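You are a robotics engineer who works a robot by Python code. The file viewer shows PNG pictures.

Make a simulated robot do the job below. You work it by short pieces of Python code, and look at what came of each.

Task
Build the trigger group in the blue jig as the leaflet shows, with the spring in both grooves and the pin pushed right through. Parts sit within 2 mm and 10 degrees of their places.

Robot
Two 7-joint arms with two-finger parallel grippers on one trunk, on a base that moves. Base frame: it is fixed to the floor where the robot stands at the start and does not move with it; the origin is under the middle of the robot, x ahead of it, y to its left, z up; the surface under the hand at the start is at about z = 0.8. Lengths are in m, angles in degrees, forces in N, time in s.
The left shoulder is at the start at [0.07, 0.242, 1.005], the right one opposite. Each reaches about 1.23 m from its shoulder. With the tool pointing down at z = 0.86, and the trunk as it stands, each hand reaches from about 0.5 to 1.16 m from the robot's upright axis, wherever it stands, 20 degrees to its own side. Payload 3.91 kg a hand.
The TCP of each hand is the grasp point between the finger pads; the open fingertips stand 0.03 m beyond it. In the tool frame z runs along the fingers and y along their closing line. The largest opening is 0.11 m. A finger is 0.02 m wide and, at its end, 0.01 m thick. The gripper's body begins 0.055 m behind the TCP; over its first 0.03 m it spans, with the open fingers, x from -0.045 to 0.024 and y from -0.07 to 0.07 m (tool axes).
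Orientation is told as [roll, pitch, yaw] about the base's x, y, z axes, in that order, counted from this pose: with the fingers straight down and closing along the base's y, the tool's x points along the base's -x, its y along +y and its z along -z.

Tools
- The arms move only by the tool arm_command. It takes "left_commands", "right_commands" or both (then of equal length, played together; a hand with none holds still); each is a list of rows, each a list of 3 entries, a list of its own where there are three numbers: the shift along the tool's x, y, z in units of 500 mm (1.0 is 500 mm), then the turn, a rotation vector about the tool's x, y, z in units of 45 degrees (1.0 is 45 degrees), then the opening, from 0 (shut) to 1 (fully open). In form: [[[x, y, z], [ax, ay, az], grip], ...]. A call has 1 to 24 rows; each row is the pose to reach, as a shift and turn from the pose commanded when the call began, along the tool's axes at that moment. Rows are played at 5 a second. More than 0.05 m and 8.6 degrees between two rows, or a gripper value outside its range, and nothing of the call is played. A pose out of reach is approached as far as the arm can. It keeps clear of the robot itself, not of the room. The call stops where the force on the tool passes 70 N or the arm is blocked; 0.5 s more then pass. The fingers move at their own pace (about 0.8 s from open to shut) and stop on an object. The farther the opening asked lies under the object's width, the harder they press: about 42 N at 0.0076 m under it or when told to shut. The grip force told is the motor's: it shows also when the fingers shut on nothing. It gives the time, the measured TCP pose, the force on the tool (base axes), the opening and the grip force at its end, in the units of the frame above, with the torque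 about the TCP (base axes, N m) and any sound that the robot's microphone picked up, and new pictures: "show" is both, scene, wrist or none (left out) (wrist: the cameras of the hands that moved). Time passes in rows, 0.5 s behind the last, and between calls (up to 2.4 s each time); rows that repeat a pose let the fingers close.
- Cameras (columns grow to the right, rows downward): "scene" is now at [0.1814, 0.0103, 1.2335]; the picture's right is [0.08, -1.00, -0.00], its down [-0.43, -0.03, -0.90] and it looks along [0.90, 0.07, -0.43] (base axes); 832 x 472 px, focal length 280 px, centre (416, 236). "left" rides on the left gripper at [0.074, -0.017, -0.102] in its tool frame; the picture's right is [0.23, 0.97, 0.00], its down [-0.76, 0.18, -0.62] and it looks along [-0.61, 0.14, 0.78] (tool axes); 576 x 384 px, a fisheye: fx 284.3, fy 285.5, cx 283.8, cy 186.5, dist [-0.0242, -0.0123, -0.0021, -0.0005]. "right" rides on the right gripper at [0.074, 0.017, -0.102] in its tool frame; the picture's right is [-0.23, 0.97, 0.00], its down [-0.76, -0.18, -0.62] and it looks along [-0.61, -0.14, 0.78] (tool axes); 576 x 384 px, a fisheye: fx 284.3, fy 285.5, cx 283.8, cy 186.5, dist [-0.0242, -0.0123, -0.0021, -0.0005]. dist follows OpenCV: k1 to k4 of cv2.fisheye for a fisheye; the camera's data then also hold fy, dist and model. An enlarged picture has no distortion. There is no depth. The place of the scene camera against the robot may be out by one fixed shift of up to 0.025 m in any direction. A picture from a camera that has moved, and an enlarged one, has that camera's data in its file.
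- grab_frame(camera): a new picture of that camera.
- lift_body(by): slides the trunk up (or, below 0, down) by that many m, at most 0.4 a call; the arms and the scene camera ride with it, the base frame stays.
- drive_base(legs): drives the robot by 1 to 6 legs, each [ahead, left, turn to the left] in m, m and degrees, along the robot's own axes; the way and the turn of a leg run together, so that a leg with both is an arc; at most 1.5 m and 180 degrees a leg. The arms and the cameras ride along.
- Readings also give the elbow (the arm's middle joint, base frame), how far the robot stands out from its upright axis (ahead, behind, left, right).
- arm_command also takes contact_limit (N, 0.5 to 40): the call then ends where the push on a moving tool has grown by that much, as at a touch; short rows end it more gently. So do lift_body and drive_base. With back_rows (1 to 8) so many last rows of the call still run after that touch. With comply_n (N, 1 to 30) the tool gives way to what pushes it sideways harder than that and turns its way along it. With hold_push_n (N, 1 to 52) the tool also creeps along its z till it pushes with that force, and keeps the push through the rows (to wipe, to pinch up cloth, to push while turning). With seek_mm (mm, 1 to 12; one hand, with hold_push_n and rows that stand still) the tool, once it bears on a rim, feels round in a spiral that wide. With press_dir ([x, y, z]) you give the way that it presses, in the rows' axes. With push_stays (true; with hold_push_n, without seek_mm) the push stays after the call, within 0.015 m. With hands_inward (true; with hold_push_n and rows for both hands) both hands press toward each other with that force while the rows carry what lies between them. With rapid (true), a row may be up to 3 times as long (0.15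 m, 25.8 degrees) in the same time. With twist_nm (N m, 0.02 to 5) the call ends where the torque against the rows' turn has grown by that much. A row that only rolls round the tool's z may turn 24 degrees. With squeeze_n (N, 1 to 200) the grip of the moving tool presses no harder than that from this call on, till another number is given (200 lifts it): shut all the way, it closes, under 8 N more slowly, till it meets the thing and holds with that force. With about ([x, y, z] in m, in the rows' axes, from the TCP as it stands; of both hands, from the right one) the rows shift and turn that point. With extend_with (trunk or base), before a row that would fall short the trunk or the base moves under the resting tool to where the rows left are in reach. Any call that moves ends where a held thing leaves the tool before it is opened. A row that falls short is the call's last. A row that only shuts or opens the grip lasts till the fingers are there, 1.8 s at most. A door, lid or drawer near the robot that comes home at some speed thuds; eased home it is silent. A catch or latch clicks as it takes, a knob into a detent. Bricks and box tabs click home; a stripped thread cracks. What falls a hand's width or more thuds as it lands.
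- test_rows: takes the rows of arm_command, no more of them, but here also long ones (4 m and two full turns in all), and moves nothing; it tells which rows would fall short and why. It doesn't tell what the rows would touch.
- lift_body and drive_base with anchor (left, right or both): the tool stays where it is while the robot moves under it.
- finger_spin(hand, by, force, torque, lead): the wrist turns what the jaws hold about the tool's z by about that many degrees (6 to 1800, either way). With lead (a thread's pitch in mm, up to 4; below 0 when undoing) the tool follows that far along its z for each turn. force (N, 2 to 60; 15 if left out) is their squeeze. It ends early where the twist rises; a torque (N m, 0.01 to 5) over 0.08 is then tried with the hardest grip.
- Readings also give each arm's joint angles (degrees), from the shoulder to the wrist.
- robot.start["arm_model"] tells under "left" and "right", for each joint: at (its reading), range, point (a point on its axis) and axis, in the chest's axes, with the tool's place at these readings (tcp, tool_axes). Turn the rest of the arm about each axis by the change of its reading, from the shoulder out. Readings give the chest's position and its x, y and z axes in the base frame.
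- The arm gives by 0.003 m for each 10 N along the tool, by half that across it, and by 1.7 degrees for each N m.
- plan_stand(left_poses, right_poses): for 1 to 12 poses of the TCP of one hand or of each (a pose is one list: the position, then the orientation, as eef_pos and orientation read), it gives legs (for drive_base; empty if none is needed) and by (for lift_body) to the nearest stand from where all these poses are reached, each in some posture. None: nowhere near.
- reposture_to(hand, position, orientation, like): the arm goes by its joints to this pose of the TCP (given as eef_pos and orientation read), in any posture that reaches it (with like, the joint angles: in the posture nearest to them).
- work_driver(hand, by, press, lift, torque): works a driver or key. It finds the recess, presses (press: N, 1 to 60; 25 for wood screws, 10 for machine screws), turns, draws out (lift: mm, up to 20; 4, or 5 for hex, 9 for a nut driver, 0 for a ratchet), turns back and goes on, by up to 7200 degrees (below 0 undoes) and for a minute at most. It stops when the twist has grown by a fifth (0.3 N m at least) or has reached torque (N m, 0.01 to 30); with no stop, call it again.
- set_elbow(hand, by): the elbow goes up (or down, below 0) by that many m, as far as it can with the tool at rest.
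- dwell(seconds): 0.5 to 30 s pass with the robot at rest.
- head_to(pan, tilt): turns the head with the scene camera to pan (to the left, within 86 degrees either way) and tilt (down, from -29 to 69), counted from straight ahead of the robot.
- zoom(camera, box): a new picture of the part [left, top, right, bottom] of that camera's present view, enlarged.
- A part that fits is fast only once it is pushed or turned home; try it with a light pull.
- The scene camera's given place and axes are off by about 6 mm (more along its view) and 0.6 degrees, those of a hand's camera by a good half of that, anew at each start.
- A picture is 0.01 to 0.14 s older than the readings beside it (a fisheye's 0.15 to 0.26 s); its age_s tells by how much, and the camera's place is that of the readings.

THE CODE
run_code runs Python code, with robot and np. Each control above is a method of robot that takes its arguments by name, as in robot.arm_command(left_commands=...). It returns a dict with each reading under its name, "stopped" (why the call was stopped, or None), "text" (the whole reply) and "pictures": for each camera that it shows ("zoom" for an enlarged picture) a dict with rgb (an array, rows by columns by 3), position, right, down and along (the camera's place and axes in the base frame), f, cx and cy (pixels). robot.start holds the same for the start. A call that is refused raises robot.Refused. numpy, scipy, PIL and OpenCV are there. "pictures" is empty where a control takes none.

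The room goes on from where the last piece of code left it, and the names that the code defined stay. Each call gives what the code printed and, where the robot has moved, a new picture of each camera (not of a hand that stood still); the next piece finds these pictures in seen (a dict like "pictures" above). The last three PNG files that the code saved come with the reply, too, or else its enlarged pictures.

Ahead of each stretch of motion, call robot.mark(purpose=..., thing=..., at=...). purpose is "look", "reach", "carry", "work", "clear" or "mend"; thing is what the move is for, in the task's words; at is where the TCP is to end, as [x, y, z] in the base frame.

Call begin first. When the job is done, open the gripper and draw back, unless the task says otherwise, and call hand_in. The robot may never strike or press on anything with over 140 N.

Request:
begin()

```text
The code runs in /workdir/runs/start0.
time: 0.0
left_eef_pos: [0.7023, 0.3287, 1.1675]
left_orientation: [0.0, 0.1, 0.0]
left_contact_force: [0.7, -0.4, -0.4]
left_ft_torque: [0.0, -0.04, -0.01]
left_gripper_width: 0.11
left_grip_force: 0.0
left_joint angles: [111.3, 54.0, -78.1, 100.6, 108.9, -115.3, 52.2]
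left_elbow: [0.3929, 0.6598, 1.1387]
right_eef_pos: [0.7039, -0.226, 1.1601]
right_orientation: [-0.1, 0.1, -0.1]
right_contact_force: [0.5, -0.3, 0.6]
right_ft_torque: [0.02, 0.0, 0.0]
right_gripper_width: 0.1099
right_grip_force: 0.0
right_joint angles: [106.7, 45.6, -72.7, 101.7, -71.4, 115.3, -118.0]
right_elbow: [0.4527, -0.6017, 1.1324]
trunk travel left (down, up): [-0.45, 0.49]
robot x, y, heading: [0.0022, -0.0017, 0.1]
stands out: [0.769, 0.27, 0.75, 0.696]
chest position: [0.0084, 0.0004, 1.0053]
chest axes: [[1.0, 0.0, -0.0093], [0.0, 1.0, -0.0006], [0.0093, 0.0006, 1.0]]
head pan, tilt: [4.6, 24.8]
at 0 s; pictures: scene, right, left
```

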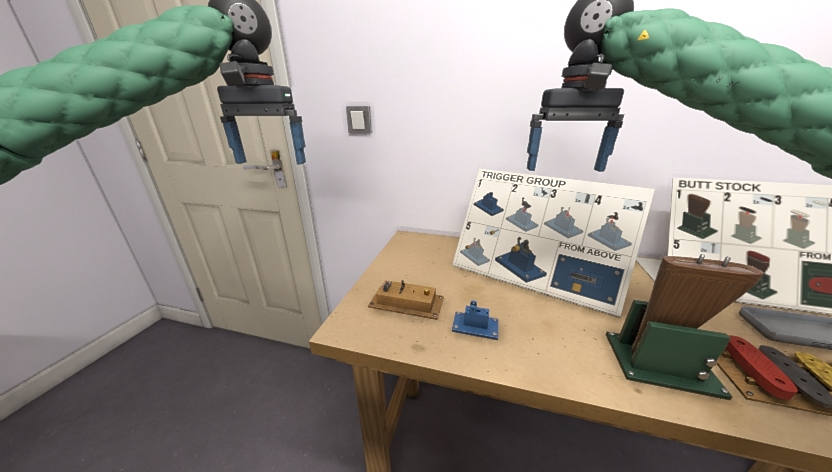

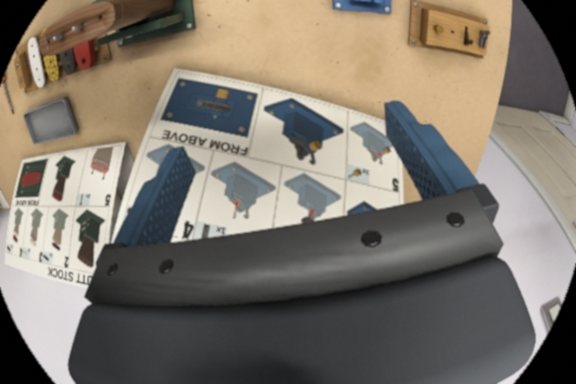

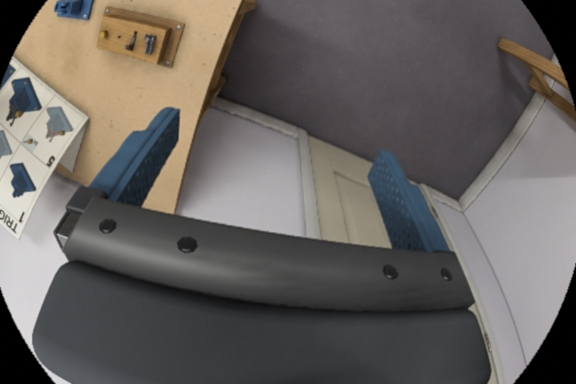

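```python
from PIL import Image
import os
print(os.getcwd())
def save(p,name):
    Image.fromarray(np.asarray(p['rgb']).astype('uint8')).save(name)
r=robot.zoom(camera='scene',box=[450,160,660,320]); save(r['pictures']['zoom'],'z1.png')
print(r['text']); print({k:v for k,v in r['pictures']['zoom'].items() if k!='rgb'}, r['pictures']['zoom']['rgb'].shape)
r=robot.zoom(camera='scene',box=[360,260,520,350]); save(r['pictures']['zoom'],'z2.png')
print(robot.start.keys())
print(robot.start['arm_model'])
```

```text
/workdir/runs/start0
2.95 times; it has an f, cx and cy of its own
{'position': array([0.1814, 0.0103, 1.2335]), 'right': array([ 7.940e-02, -9.968e-01, -1.000e-04]), 'down': array([-0.4258, -0.0338, -0.9042]), 'along': array([ 0.9013,  0.0718, -0.4271]), 'f': 825.8, 'cx': 5.9, 'cy': 224.2, 'age_s': 0.03} (472, 832, 3)
dict_keys(['stopped', 'text', 'time', 'left_eef_pos', 'left_orientation', 'left_contact_force', 'left_ft_torque', 'left_gripper_width', 'left_grip_force', 'left_joint angles', 'left_elbow', 'right_eef_pos', 'right_orientation', 'right_contact_force', 'right_ft_torque', 'right_gripper_width', 'right_grip_force', 'right_joint angles', 'right_elbow', 'trunk travel left (down, up)', 'robot x, y, heading', 'stands out', 'chest position', 'chest axes', 'head pan, tilt', 'pictures', 'arm_model'])
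{'left': {'at': [111.25, 54.01, -78.06, 100.63, 108.86, -115.33, 52.21], 'range': [[-66.0, 170.0], [-23.0, 147.0], [-147.0, 147.0], [2.0, 144.0], [-164.0, 164.0], [-115.0, 115.0], [-172.0, 172.0]], 'point': [[0.0607, 0.1553, 0.0014], [0.0607, 0.2419, 0.0015], [0.1492, 0.3731, 0.0369], [0.3802, 0.658, 0.1377], [0.4919, 0.5694, 0.2188], [0.6774, 0.3268, 0.3671], [0.6783, 0.3269, 0.3121]], 'axis': [[0.0, -1.0, -0.0006], [-0.3711, -0.0006, 0.9286], [-0.5457, -0.809, -0.2186], [0.5185, -0.121, -0.8465], [-0.5463, 0.7146, -0.4368], [-0.7901, -0.6128, -0.0145], [-0.0175, -0.001, 0.9998]], 'slides': [False, False, False, False, False, False, False], 'tcp': [0.6807, 0.327, 0.1771], 'tool_axes': [[-0.9998, 0.0, -0.0175], [0.0, 1.0, 0.001], [0.0175, 0.001, -0.9998]]}, 'right': {'at': [106.74, 45.64, -72.73, 101.67, -71.43, 115.28, -117.96], 'range': [[-66.0, 170.0], [-23.0, 147.0], [-147.0, 147.0], [2.0, 144.0], [-164.0, 164.0], [-115.0, 115.0], [-172.0, 172.0]], 'point': [[0.0607, -0.1565, 0.0012], [0.0607, -0.2431, 0.0012], [0.169, -0.3591, 0.0348], [0.4427, -0.605, 0.1313], [0.5378, -0.4985, 0.2119], [0.6793, -0.2275, 0.3594], [0.6803, -0.2275, 0.3044]], 'axis': [[0.0, -1.0, -0.0006], [0.297, 0.0006, -0.9549], [0.6677, -0.715, 0.2072], [-0.4862, -0.2081, 0.8487], [0.417, 0.7983, 0.4346], [-0.8828, 0.4695, -0.0155], [0.0176, 0.0002, -0.9998]], 'slides': [False, False, False, False, False, False, False], 'tcp': [0.6827, -0.2275, 0.1694], 'tool_axes': [[-0.9998, 0.0007, -0.0176], [0.0007, 1.0, 0.0002], [0.0176, 0.0002, -0.9998]]}}
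at 0 s; pictures: z1.png, z2.png
```

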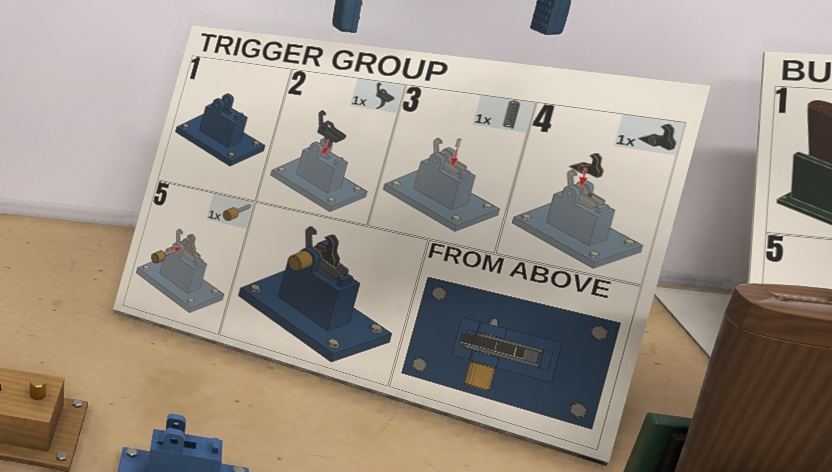

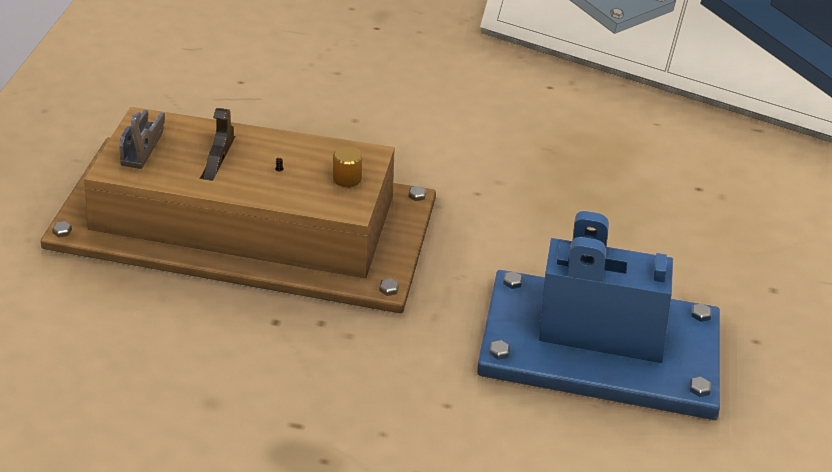

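```python
def zs(cam,box,name):
    r=robot.zoom(camera=cam,box=box); p=r['pictures']['zoom']; save(p,name); print(r['text']); return p
p=zs('scene',[502,183,552,238],'z1.png')
p=zs('scene',[541,187,591,243],'z2.png')
p=zs('scene',[582,192,637,253],'z3.png')
```

```text
8.58 times; it has an f, cx and cy of its own
8.43 times; it has an f, cx and cy of its own
7.74 times; it has an f, cx and cy of its own
at 0 s; pictures: z1.png, z2.png, z3.png
```

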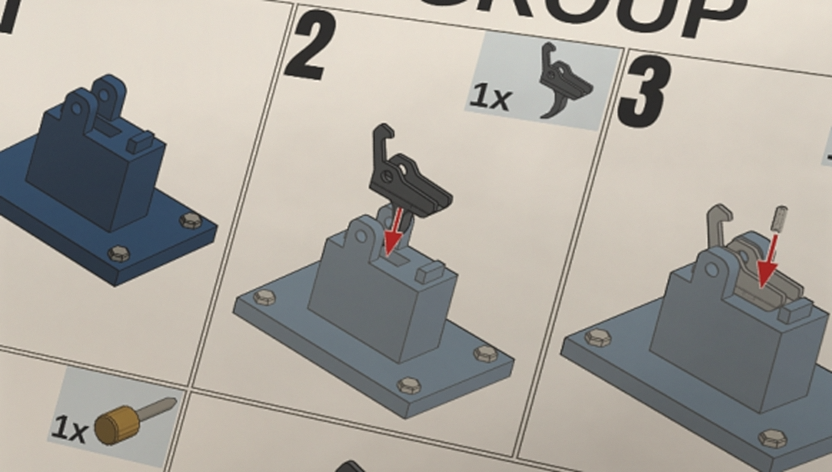

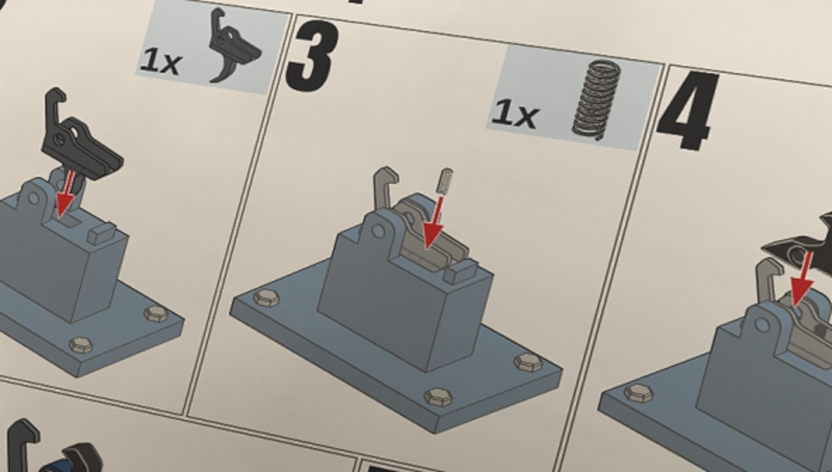

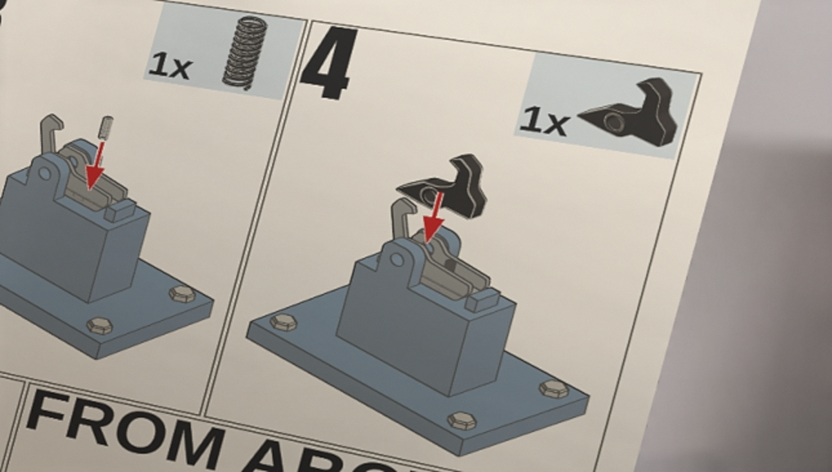

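```python
p=zs('scene',[455,220,505,274],'z1.png')
p=zs('scene',[492,230,552,286],'z2.png')
p=zs('scene',[548,248,626,308],'z3.png')
```

```text
8.74 times; it has an f, cx and cy of its own
8.43 times; it has an f, cx and cy of its own
7.87 times; it has an f, cx and cy of its own
at 0 s; pictures: z1.png, z2.png, z3.png
```

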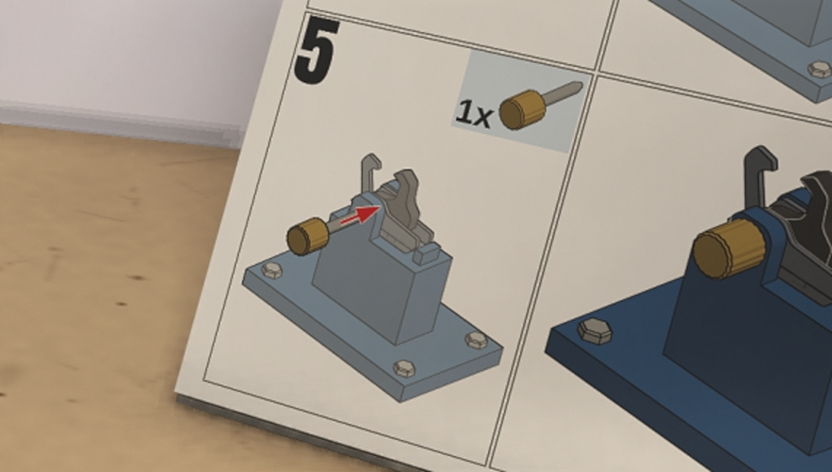

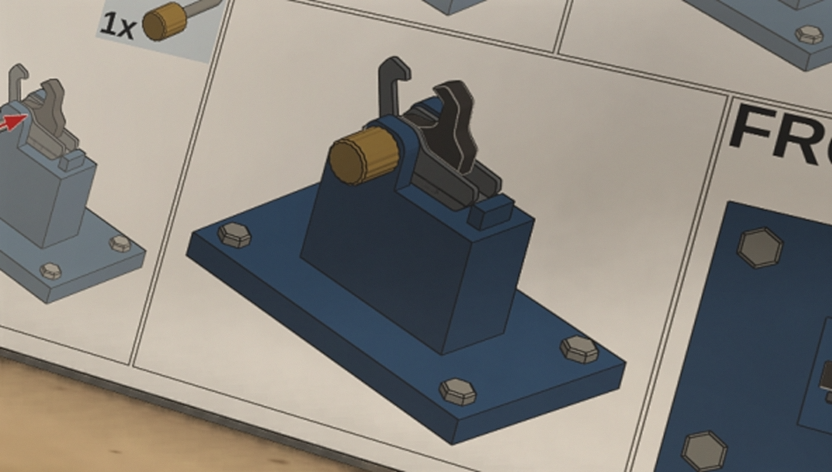

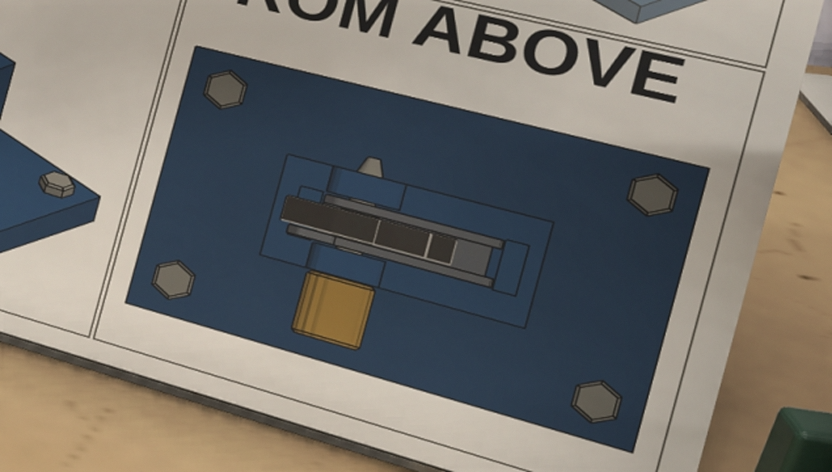

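```python
pA=zs('scene',[376,274,416,300],'z1.png')
pB=zs('scene',[402,278,442,304],'z2.png')
pJ=zs('scene',[448,296,504,342],'z3.png')
```

```text
16.00 times; it has an f, cx and cy of its own
16.00 times; it has an f, cx and cy of its own
10.26 times; it has an f, cx and cy of its own
at 0 s; pictures: z1.png, z2.png, z3.png
```

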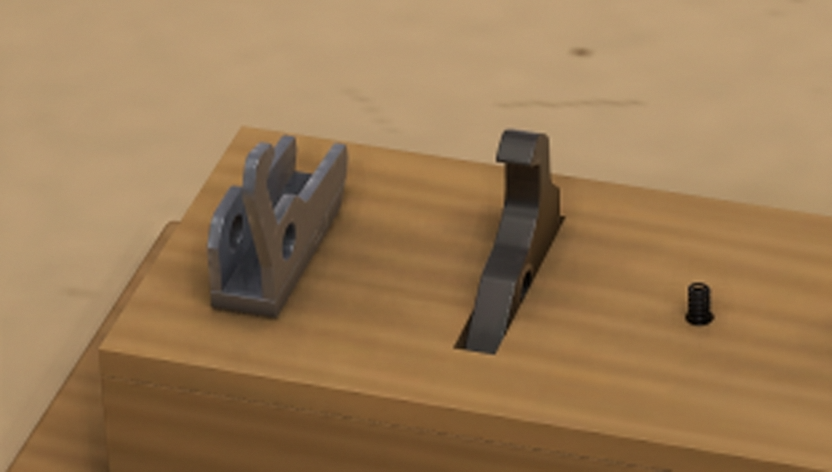

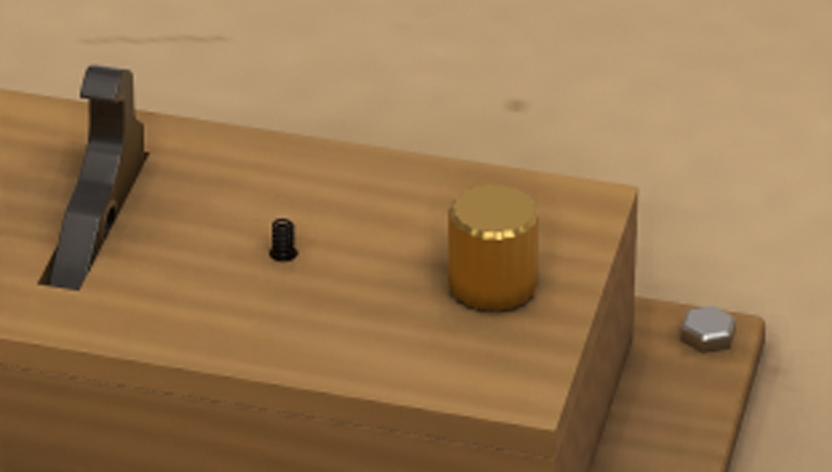

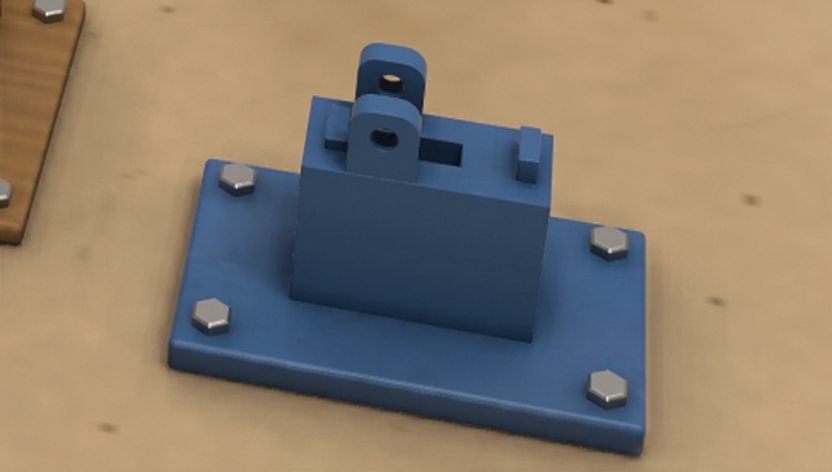

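```python
pR1=zs('right',[400,0,500,66],'z1.png')
pR2=zs('right',[320,0,400,40],'z2.png')
pL1=zs('left',[45,0,195,80],'z3.png')
for p in (pR1,pR2,pL1): print({k:v for k,v in p.items() if k!='rgb'}, p['rgb'].shape)
print({k:v for k,v in robot.start['pictures']['right'].items() if k!='rgb'})
```

```text
2.38 times; it has an f, cx and cy of its own
5.21 times; it has an f, cx and cy of its own
1.12 times; it has an f, cx and cy of its own
{'position': array([ 0.6296, -0.2088,  1.2619]), 'right': array([ 2.284e-01,  9.736e-01, -3.000e-04]), 'down': array([ 0.7618, -0.1785,  0.6228]), 'along': array([ 0.6063, -0.1424, -0.7824]), 'f': 675.6, 'cx': -317.4, 'cy': 835.3, 'age_s': 0.162} (576, 576, 3)
{'position': array([ 0.6296, -0.2088,  1.2619]), 'right': array([ 2.284e-01,  9.736e-01, -3.000e-04]), 'down': array([ 0.7618, -0.1785,  0.6228]), 'along': array([ 0.6063, -0.1424, -0.7824]), 'f': 1480.1, 'cx': -210.6, 'cy': 1340.3, 'age_s': 0.162} (576, 576, 3)
{'position': array([0.6286, 0.3114, 1.2697]), 'right': array([-2.276e-01,  9.737e-01,  8.000e-04]), 'down': array([0.7628, 0.1779, 0.6216]), 'along': array([ 0.6051,  0.1421, -0.7833]), 'f': 319.6, 'cx': 685.2, 'cy': 685.2, 'age_s': 0.209} (576, 576, 3)
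{'position': array([ 0.6296, -0.2088,  1.2619]), 'right': array([ 2.284e-01,  9.736e-01, -3.000e-04]), 'down': array([ 0.7618, -0.1785,  0.6228]), 'along': array([ 0.6063, -0.1424, -0.7824]), 'f': 284.3, 'cx': 283.8, 'cy': 186.5, 'fy': 285.5, 'dist': array([-0.0242, -0.0123, -0.0021, -0.0005]), 'model': 'fisheye', 'age_s': 0.162}
at 0 s; pictures: z1.png, z2.png, z3.png
```

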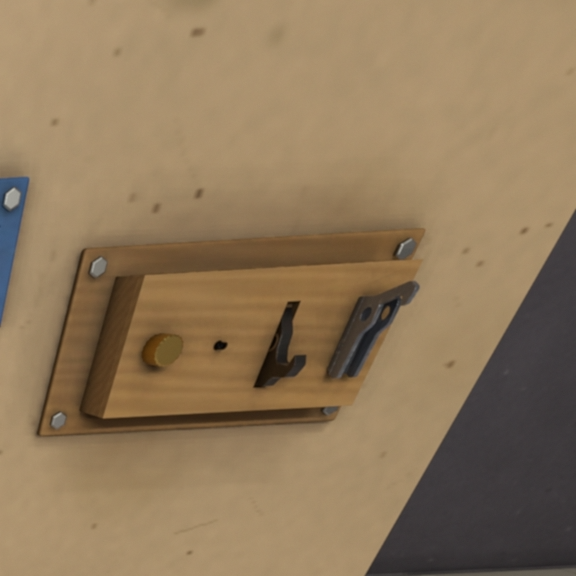

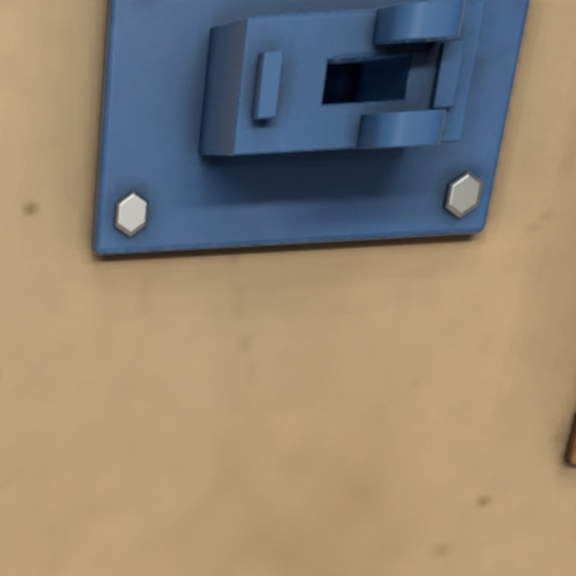

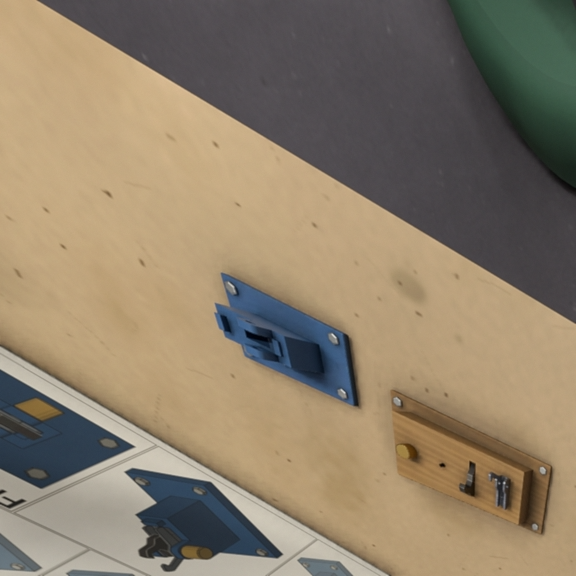

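```python
def ray(p,u,v):
    d=p['along']+p['right']*(u-p['cx'])/p['f']+p['down']*(v-p['cy'])/p['f']
    return np.array(p['position']),d/np.linalg.norm(d)
def tri(obs):
    A=np.zeros((3,3));b=np.zeros(3);rs=[ray(*o) for o in obs]
    for o,d in rs:
        M=np.eye(3)-np.outer(d,d);A+=M;b+=M@o
    X=np.linalg.solve(A,b)
    return X,[float(np.linalg.norm(np.cross(X-o,d))) for o,d in rs]
def proj(p,X):
    d=np.array(X)-p['position']
    z=d@p['along']
    return np.array([p['cx']+p['f']*(d@p['right'])/z,p['cy']+p['f']*(d@p['down'])/z])
def onz(p,u,v,z):
    o,d=ray(p,u,v);return o+d*(z-o[2])/d[2]
np.set_printoptions(precision=4,suppress=True,linewidth=160)
pL2=zs('left',[96,5,190,70],'z1.png')
pL3=zs('left',[52,0,96,24],'z2.png')
pS=zs('scene',[365,270,505,345],'z3.png')
```

```text
3.18 times; it has an f, cx and cy of its own
3.42 times; it has an f, cx and cy of its own
5.94 times; it has an f, cx and cy of its own
at 0 s; pictures: z1.png, z2.png, z3.png
```

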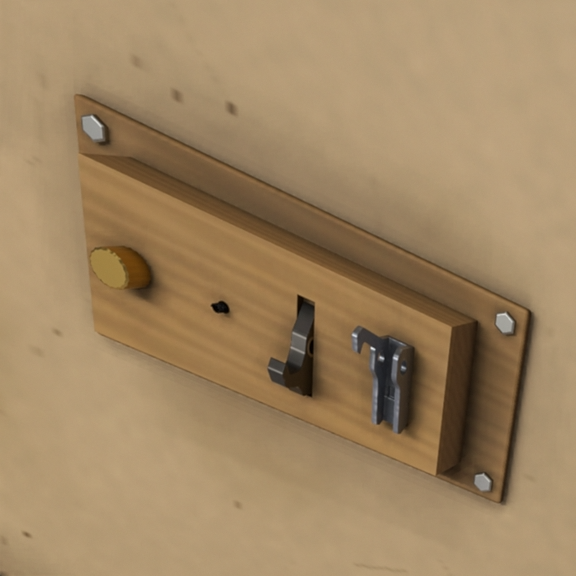

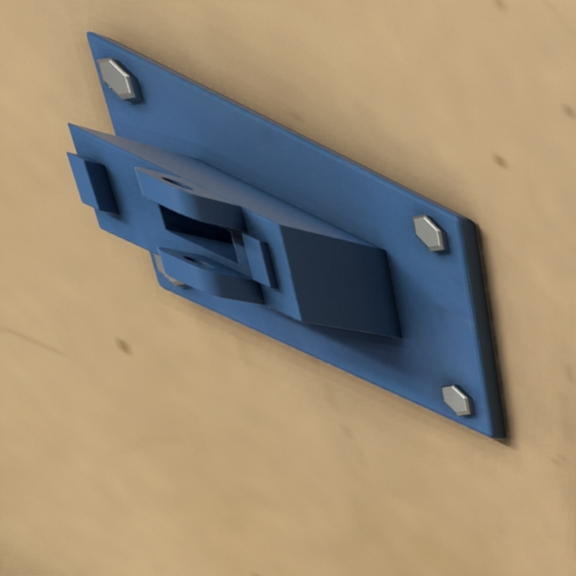

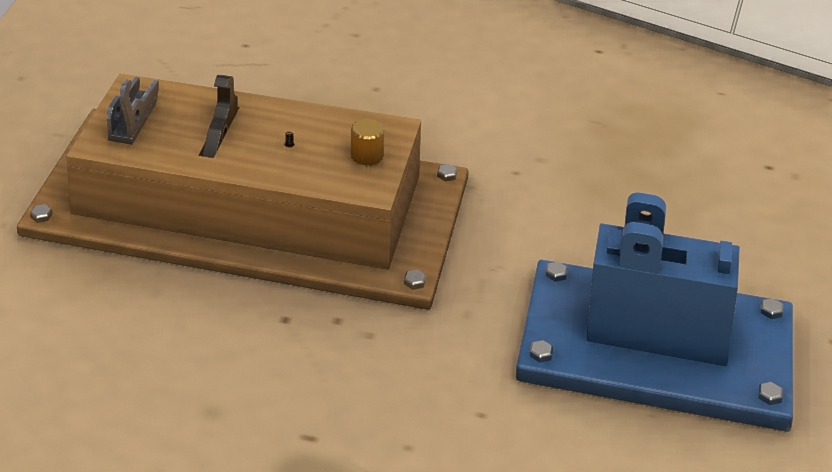

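```python
pts={
'hb_nl':[(pS,41.5,211.5),(pL2,505,323),(pR1,406,247)],
'hb_nr':[(pS,415,277.5),(pL2,93,128),(pR1,99,267)],
'hb_fr':[(pS,447,171),(pR1,59,420)],
'hb_fl':[(pL2,483,482),(pR1,328,409)],
'pin_top':[(pS,367.5,128),(pL2,107,267),(pR1,169,350)],
'spring_top':[(pS,289.5,134),(pL2,214,307),(pR1,224,345)],
'htop_nl':[(pS,67,155),(pL2,451,325),(pR1,422,259)],
'htop_nr':[(pS,391,210),(pL2,80,154),(pR1,144,275)],
'htop_fr':[(pS,421,120),(pL2,95,331),(pR1,104,417)],
'htop_fl':[(pS,121,74),(pL2,437,475),(pR1,352,405)],
'jb_nl':[(pS,541.5,349),(pL3,428,233)],
'jb_nr':[(pS,770.5,391),(pL3,116,77)],
'jb_fl':[(pS,556,270),(pL3,455,400),(pR2,464,194)],
'jb_fr':[(pS,772,306),(pR2,131,214)],
'jtop_nl':[(pJ,301,168),(pL3,282,227)],
'jtop_nr':[(pJ,550,205),(pL3,69,124),(pR2,246,19)],
'jtop_fl':[(pJ,313,97),(pL3,301,321),(pR2,461,139)],
'jtop_fr':[(pJ,553,135),(pR2,234,155)],
}
P0={}
for k,o in pts.items():
    X,e=tri(o);P0[k]=X;print(k,X,np.round(np.array(e)*1000,1))
```

```text
hb_nl [0.6985 0.1541 0.8089] [1.3 4.6 4.9]
hb_nr [0.6708 0.0045 0.8094] [2.9 3.9 5. ]
hb_fr [ 0.7342 -0.0073  0.8092] [3.4 3.4]
hb_fl [0.7664 0.1405 0.8069] [3.6 3.6]
pin_top [0.7087 0.0246 0.8491] [2.9 3.9 4.5]
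spring_top [0.7144 0.0556 0.8406] [2.6 4.2 4.4]
htop_nl [0.7006 0.1424 0.8354] [1.6 3.9 4.1]
htop_nr [0.6771 0.0145 0.8349] [2.8 3.9 5.2]
htop_fr [0.7351 0.0041 0.8352] [2.8 4.1 4.6]
htop_fl [0.7593 0.1321 0.8345] [1.2 3.9 3.7]
jb_nl [ 0.6369 -0.0391  0.8124] [1.8 1.8]
jb_nr [ 0.622  -0.1157  0.8133] [1.7 1.7]
jb_fl [ 0.677  -0.0489  0.8112] [3.7 3.9 5.4]
jb_fr [ 0.66   -0.1263  0.8129] [4.9 4.9]
jtop_nl [ 0.6447 -0.0555  0.8449] [2.2 2.2]
jtop_nr [ 0.6331 -0.106   0.8449] [4.4 3.2 6. ]
jtop_fl [ 0.6637 -0.0616  0.8446] [3.7 3.8 5.3]
jtop_fr [ 0.6525 -0.1093  0.8455] [4.5 4.5]
at 0 s; pictures: none, as the robot has not moved
```

```python
pLf1=zs('right',[158,72,258,140],'z1.png')
pLf2=zs('right',[275,105,335,170],'z2.png')
pF=zs('scene',[515,80,635,180],'z3.png')
```

```text
4.84 times; it has an f, cx and cy of its own
7.56 times; it has an f, cx and cy of its own
4.72 times; it has an f, cx and cy of its own
at 0 s; pictures: z1.png, z2.png, z3.png
```

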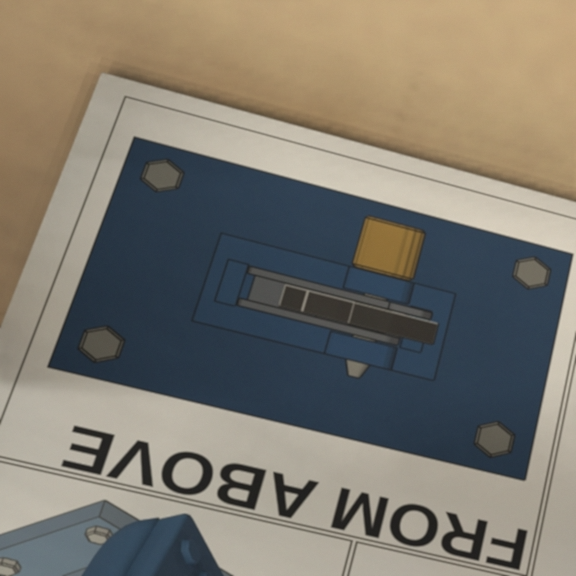

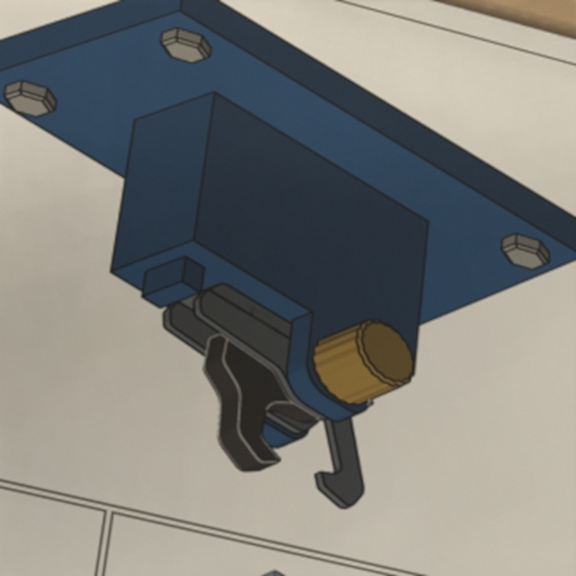

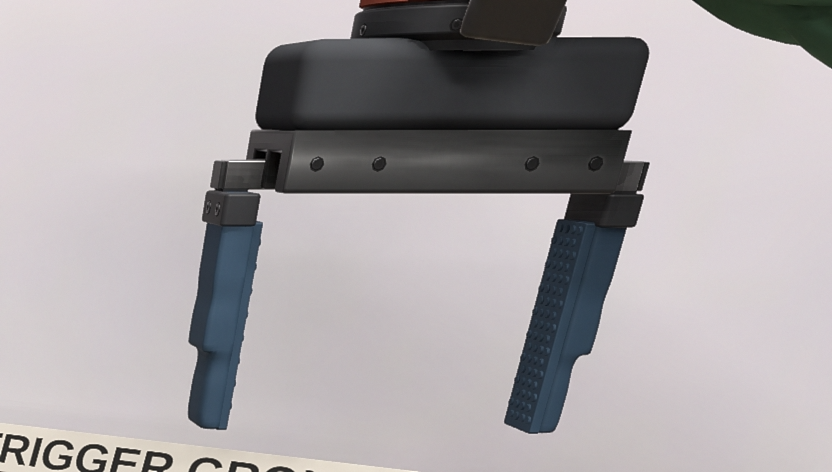

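```python
import cv2
from PIL import ImageDraw
pLf1=zs('right',[170,82,245,134],'z1.png')
pLf3=zs('scene',[548,248,626,308],'z2.png')
# homography on the scene zoom using plate corners; assumed 90 x 54 mm
src=np.float32([[196,46],[709,168],[633,452],[126,302]])
S=12
W,H=90,54
dst=np.float32([[0,0],[W*S,0],[W*S,H*S],[0,H*S]])
Hm=cv2.getPerspectiveTransform(src,dst)
im=cv2.warpPerspective(pLf3['rgb'].astype('uint8'),Hm,(W*S,H*S),flags=cv2.INTER_CUBIC)
im=np.clip((im/255.)**0.6*300,0,255).astype('uint8')
I=Image.fromarray(im);d=ImageDraw.Draw(I)
for x in range(0,W,5): d.line([(x*S,0),(x*S,10)],fill='red'); d.text((x*S+2,10),str(x),fill='yellow')
for y in range(0,H,5): d.line([(0,y*S),(10,y*S)],fill='red'); d.text((12,y*S),str(y),fill='yellow')
I.save('z3.png')
for u,v in [(207,160),(646,234),(643,430),(169,343)]: print(onz(pJ,u,v,0.809))
for u,v in [(238,175),(609,240),(607,385),(211,312)]: print(onz(pJ,u,v,0.812))
```

```text
6.53 times; it has an f, cx and cy of its own
7.87 times; it has an f, cx and cy of its own
[ 0.6857 -0.0393  0.809 ]
[ 0.6695 -0.1313  0.809 ]
[ 0.6133 -0.1205  0.809 ]
[ 0.6295 -0.029   0.809 ]
[ 0.6778 -0.0454  0.812 ]
[ 0.6636 -0.1222  0.812 ]
[ 0.6217 -0.1146  0.812 ]
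[ 0.6357 -0.0376  0.812 ]
at 0 s; pictures: z1.png, z2.png, z3.png
```

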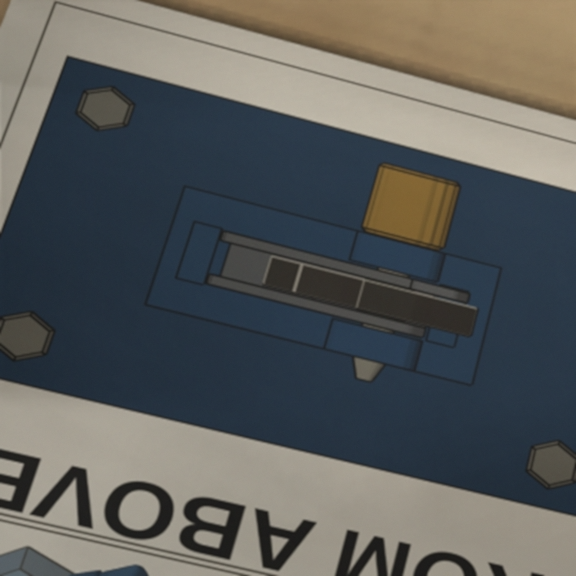

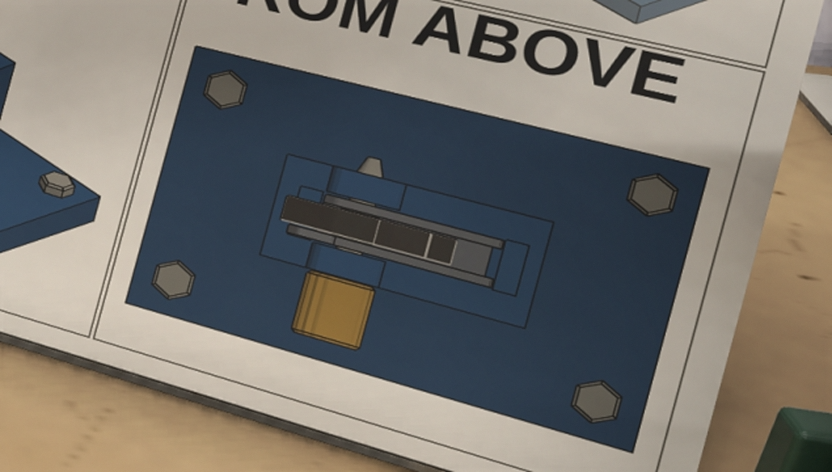

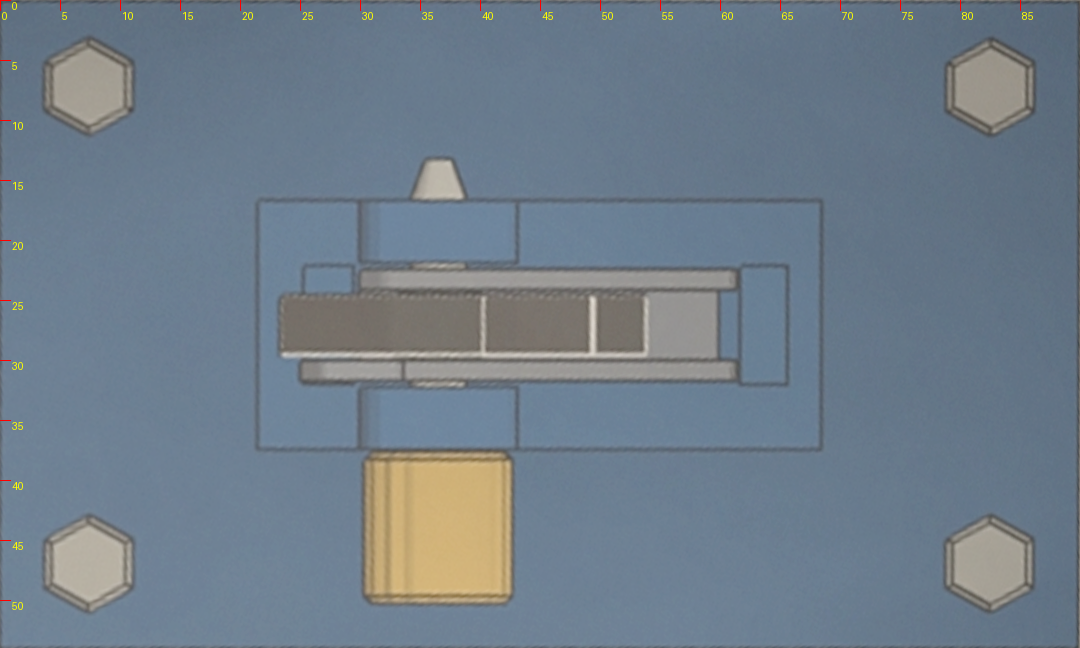

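```python
from scipy.spatial.transform import Rotation as Rot, Slerp
S0=robot.start['pictures']['scene']
for n,(u,v) in dict(tcorner=(310,341),tedge=(560,393),tedge2=(830,446),tback=(398,231),leaf_bl=(453,265),leaf_br=(620,316)).items(): print(n,onz(S0,u,v,0.802))
def fish_ray(p,u,v):
    K=np.array([[p['f'],0,p['cx']],[0,p['fy'],p['cy']],[0,0,1]])
    x=cv2.fisheye.undistortPoints(np.array([[[u,v]]],float),K,np.array(p['dist']))[0,0]
    d=p['along']+p['right']*x[0]+p['down']*x[1]
    return np.array(p['position']),d/np.linalg.norm(d)
def tri_r(rs):
    A=np.zeros((3,3));b=np.zeros(3)
    for o,d in rs:
        M=np.eye(3)-np.outer(d,d);A+=M;b+=M@o
    X=np.linalg.solve(A,b);return X,[float(np.linalg.norm(np.cross(X-o,d))) for o,d in rs]
L0=robot.start['pictures']['left']
print('leaf top-left',tri_r([ray(S0,478,169),fish_ray(L0,20,238)]))
print('leaf bot-left',tri_r([ray(S0,453,265),fish_ray(L0,88,117)]))
R0=np.diag([-1.,1,-1])
def RPY(o): return Rot.from_euler('xyz',o,degrees=True).as_matrix()@R0
def toRPY(R): return Rot.from_matrix(R@R0).as_euler('xyz',degrees=True)
st=dict(robot.start)
def pose(h,r=None):
    r=r or st
    return np.array(r[h+'_eef_pos'],float),RPY(r[h+'_orientation'])
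print(repr(robot.start['right_eef_pos']),repr(robot.start['right_orientation']))
def mkrows(p0,Ra,ps,Rs,gs):
    return [[list(map(float,Ra.T@(p-p0)/0.5)),list(map(float,Rot.from_matrix(Ra.T@R).as_rotvec(degrees=True)/45)),float(np.clip(g/0.11,0,1))] for p,R,g in zip(ps,Rs,gs)]
YAW=-10.5
Rins=RPY([0,90,180+YAW]); print(Rins)
p0,Ra=pose('right')
Rpk=RPY([0,0,YAW-90])
ps=[np.array([0.68,-0.08,1.02]),np.array([0.709,0.025,0.93]),np.array([0.709,0.025,0.869]),np.array([0.709,0.025,0.93]),np.array([0.6,-0.03,0.92]),np.array([0.55,-0.055,0.855]),np.array([0.60,-0.06,0.855])]
sl=Slerp([0,1],Rot.from_matrix([Rpk,Rins]))
Rs=[RPY([0,0,-50]),Rpk,Rpk,Rpk,sl(0.5).as_matrix(),Rins,Rins]
print(robot.test_rows(right_commands=mkrows(p0,Ra,ps,Rs,[0.03]*7))['text'])
p0,Ra=pose('left')
ps=[np.array([0.73,0.12,0.95]),np.array([0.73,0.12,0.87]),np.array([0.73,0.12,0.92]),np.array([0.645,-0.085,0.92]),np.array([0.645,-0.085,0.88])]
Rs=[RPY([0,0,YAW])]*3+[Rpk]*2
print(robot.test_rows(left_commands=mkrows(p0,Ra,ps,Rs,[0.03]*5))['text'])
```

```text
tcorner [0.5821 0.2562 0.802 ]
tedge [ 0.5062 -0.2021  0.802 ]
tedge2 [ 0.4543 -0.547   0.802 ]
tback [1.1304 0.1536 0.802 ]
leaf_bl [ 0.9003 -0.0423  0.802 ]
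leaf_br [ 0.7085 -0.4078  0.802 ]
leaf top-left (array([ 1.0193, -0.106 ,  1.0626]), [0.0021159002391246957, 0.0021159002391247907])
leaf bot-left (array([ 0.8959, -0.0438,  0.8075]), [0.003131626371622314, 0.0031316263716223637])
[0.7039, -0.226, 1.1601] [-0.1, 0.1, -0.1]
[[ 0.     -0.1822  0.9833]
 [-0.     -0.9833 -0.1822]
 [ 1.      0.     -0.    ]]
right hand would fall short: row 6, 7 (row 6: joint 3, 7 at its end (1 is at the shoulder); short by 0.004 m and 14.0 degrees; another posture of the arm reaches the last pose; with extend_with the robot looks for a place from which the rows are in reach)
every row is in reach
at 0 s; pictures: scene
```

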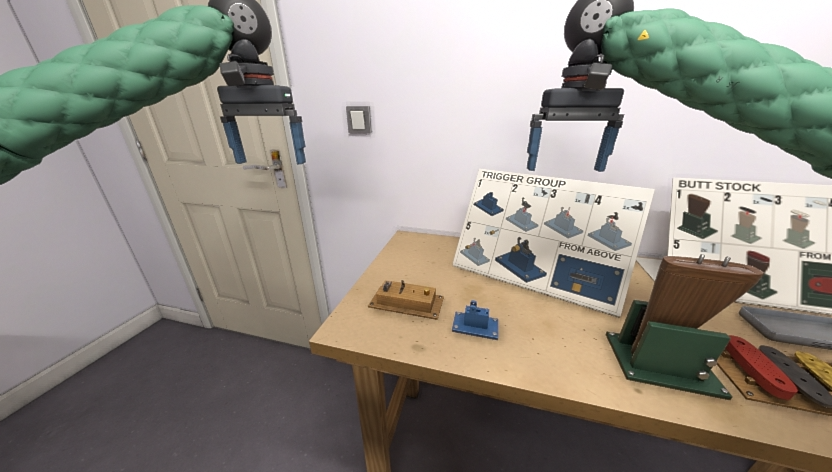

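```python
AM=robot.start['arm_model']
def fk(h,q,r=None):
    r=r or st
    m=AM[h];T=np.eye(4);P=[]
    for i in range(7):
        a=np.array(m['axis'][i]);a=a/np.linalg.norm(a);c=np.array(m['point'][i])
        P.append((T@np.r_[c,1])[:3])
        Ri=Rot.from_rotvec(a*np.radians(q[i]-m['at'][i])).as_matrix()
        Ti=np.eye(4);Ti[:3,:3]=Ri;Ti[:3,3]=c-Ri@c;T=T@Ti
    C=np.array(r['chest axes']).T;c0=np.array(r['chest position'])
    tcp=(T@np.r_[m['tcp'],1])[:3];Rt=T[:3,:3]@np.array(m['tool_axes']).T
    return c0+C@tcp,C@Rt,[c0+C@p for p in P]
for h in ('left','right'):
    a=fk(h,st[h+'_joint angles']);print(a[0],toRPY(a[1]),a[2][3])
pst=zs('right',[0,0,200,100],'z1.png')
pst2=zs('scene',[590,230,800,410],'z2.png')
```

```text
[0.6908 0.3274 1.1762] [-0.0125 -0.4738 -0.0025] [0.3898 0.6584 1.1394]
[ 0.6924 -0.2264  1.1682] [-0.034 -0.43   0.083] [ 0.4526 -0.6042  1.1327]
1.11 times; it has an f, cx and cy of its own
2.62 times; it has an f, cx and cy of its own
at 0 s; pictures: z1.png, z2.png
```

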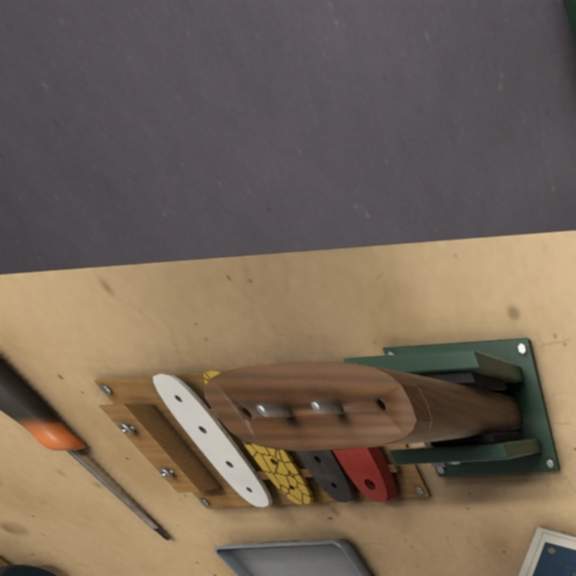

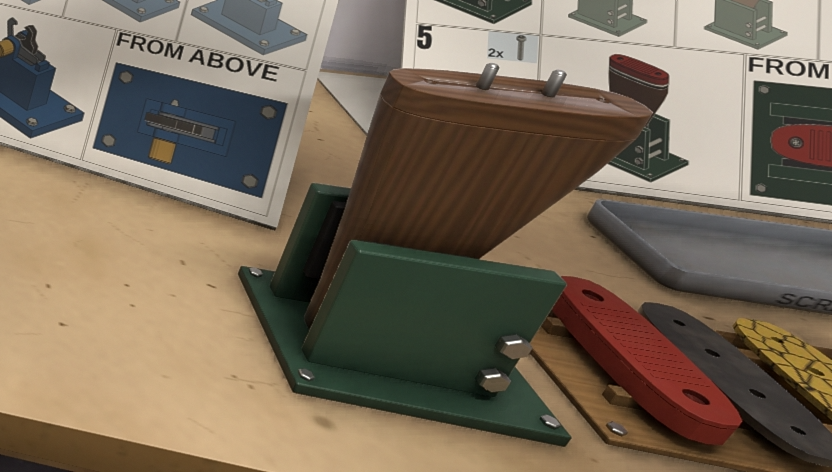

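```python
print(tri([(pst,312,405),(pst2,494,66)]),tri([(pst,260,408),(pst2,560,73)]))
print(tri([(pst,412,415),(pst2,390,72)]),tri([(pst,208,390),(pst2,652,108)]))
print(tri([(pst,522,348),(pst2,306,374)]))
from scipy.optimize import least_squares
def ik(h,p,R,q0,w=0.002):
    rg=np.array(AM[h]['range'])
    def f(q):
        a,Rt,_=fk(h,q)
        return np.r_[(a-p)*100,Rot.from_matrix(Rt@R.T).as_rotvec()*20,(q-q0)*w]
    s=least_squares(f,np.clip(q0,rg[:,0]+.1,rg[:,1]-.1),bounds=(rg[:,0],rg[:,1]))
    return s.x,np.linalg.norm(s.fun[:6]),fk(h,s.x)[2]
q=np.array(st['right_joint angles'])
ps=[np.array([0.68,-0.08,1.02]),np.array([0.709,0.025,0.93]),np.array([0.709,0.025,0.869]),np.array([0.709,0.025,0.93]),np.array([0.6,-0.03,0.92]),np.array([0.55,-0.055,0.855]),np.array([0.60,-0.06,0.855])]
Rs=[RPY([0,0,-50]),Rpk,Rpk,Rpk,sl(0.5).as_matrix(),Rins,Rins]
for p,R in zip(ps,Rs):
    q,e,P=ik('right',p,R,q);print(np.round(q),round(e,3),P[3],P[5])
rng=np.random.default_rng(0)
for h in ('right','left'):
  rg=np.array(AM[h]['range'])
  for i in range(14):
    q,e,P=ik(h,ps[-2],Rins,rng.uniform(rg[:,0],rg[:,1]),w=0.0005)
    if e<0.05: print(h,np.round(q),round(e,3),P[3],P[5])
```

```text
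(array([ 0.579 , -0.3939,  1.0328]), [0.006839462048685992, 0.006839462048686078]) (array([ 0.5733, -0.4231,  1.033 ]), [0.006340822459571551, 0.0063408224595716284])
(array([ 0.5927, -0.353 ,  1.0183]), [0.007032607875001787, 0.00703260787500172]) (array([ 0.5565, -0.4575,  1.0214]), [0.004286460702060535, 0.004286460702060236])
(array([ 0.5408, -0.3363,  0.819 ]), [0.006168593722156749, 0.006168593722156624])
[101.  37. -81. 109. -76. 102. -56.] 0.001 [ 0.513 -0.539  1.101] [ 0.68 -0.08  1.21]
[ 98.  27. -88. 103. -81.  94.  -2.] 0.001 [ 0.5638 -0.4522  1.0784] [0.709 0.025 1.12 ]
[ 95.  27. -90. 105. -85.  91.  -2.] 0.0 [ 0.5663 -0.4546  1.0475] [0.709 0.025 1.059]
[ 98.  27. -88. 103. -81.  94.  -2.] 0.0 [ 0.5638 -0.4522  1.0783] [0.709 0.025 1.12 ]
[  84.   40.  -78.  139. -134.   91.   52.] 0.001 [ 0.5057 -0.5618  0.9686] [ 0.4639 -0.0692  1.0467]
[ 126.   -4. -144.  143. -144.  115.  166.] 0.005 [ 0.5198 -0.1839  1.3015] [ 0.3631 -0.0204  0.8551]
[ 127.   -1. -147.  139. -149.  110.  163.] 0.0 [ 0.5181 -0.2105  1.3081] [ 0.4131 -0.0254  0.855 ]
right [ 54.  32. -82. 143. 144. 115.  72.] 0.0 [ 0.462  -0.495   0.7307] [ 0.3631 -0.0204  0.855 ]
right [   0.   -2.  -36.  143.  -53.  -66. -154.] 0.0 [ 0.1033 -0.2     0.4667] [ 0.3631 -0.0204  0.855 ]
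right [-13. -23. -28. 143. 133.  46.   6.] 0.0 [-0.0089 -0.0151  0.5202] [ 0.3631 -0.0204  0.855 ]
left [-13. -23. -33. 141. -26. -46. 171.] 0.0 [-0.0087  0.0123  0.5214] [ 0.3631 -0.0204  0.8551]
left [  12.    6.  -48.  141.  -38.  -69. -148.] 0.0 [0.204  0.2729 0.4819] [ 0.3631 -0.0204  0.8551]
left [ 73.  26. -99. 141. 157. 105.  88.] 0.0 [0.5489 0.4446 0.8555] [ 0.3632 -0.0203  0.855 ]
left [ 12.   7. -48. 141. 142.  69.  33.] 0.0 [0.2094 0.2782 0.4837] [ 0.3631 -0.0204  0.855 ]
left [-13. -23. -33. 141. 154.  46.  -9.] 0.0 [-0.0088  0.0123  0.5214] [ 0.3631 -0.0204  0.855 ]
left [-12. -22. -33. 141. -26. -46. 172.] 0.0 [-0.0059  0.0168  0.5189] [ 0.3631 -0.0204  0.8551]
at 0 s; pictures: none, as the robot has not moved
```

```python
def camtool(p,h,r=None):
    t,R=pose(h,r)
    return R.T@(p['position']-t),R.T@np.c_[p['right'],p['down'],p['along']]
def fproj(p,X):
    d=np.array(X)-p['position'];x=np.array([d@p['right'],d@p['down'],d@p['along']])
    r=np.hypot(x[0],x[1]);th=np.arctan2(r,x[2]);k=p['dist']
    td=th*(1+k[0]*th**2+k[1]*th**4+k[2]*th**6+k[3]*th**8)
    return np.array([p['cx']+p['f']*td*x[0]/r,p['cy']+p['fy']*td*x[1]/r])
def gam(a,g=0.7): return np.clip((np.asarray(a)/255.)**g*255,0,255).astype('uint8')
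def sheet(ps,name,g=0.8):
    Image.fromarray(np.hstack([gam(p['rgb'] if isinstance(p,dict) else p,g) for p in ps])).save(name)
FT={}
for h in ('left','right'):
    t,R=pose(h);F=robot.start['pictures'][h];print(h,*camtool(F,h))
    FT[h]=[]
    for s in (-1,1):
        u,v=fproj(F,t+R@np.array([0,s*0.057,0.026]))
        p=robot.zoom(camera=h,box=[u-32,v-32,u+32,v+32])['pictures']['zoom'];FT[h].append(p)
        print(s,[np.round(proj(p,t+R@np.array([x,s*0.055,0.03]))) for x in (0.01,-0.01)])
    sheet(FT[h],'ft_%s.png'%h)
```

```text
left [ 0.0739 -0.0173 -0.1021] [[ 0.2276 -0.7617 -0.6065]
 [ 0.9737  0.1779  0.1421]
 [-0.0004 -0.6229  0.7822]]
-1 [array([359., 155.]), array([359., 409.])]
1 [array([291., 145.]), array([173., 366.])]
right [ 0.0745  0.0169 -0.1017] [[-0.2267 -0.761  -0.6079]
 [ 0.974  -0.1783 -0.14  ]
 [-0.0018 -0.6238  0.7816]]
-1 [array([285., 144.]), array([403., 365.])]
1 [array([217., 156.]), array([217., 408.])]
at 0 s; pictures: ft_left.png, ft_right.png
```

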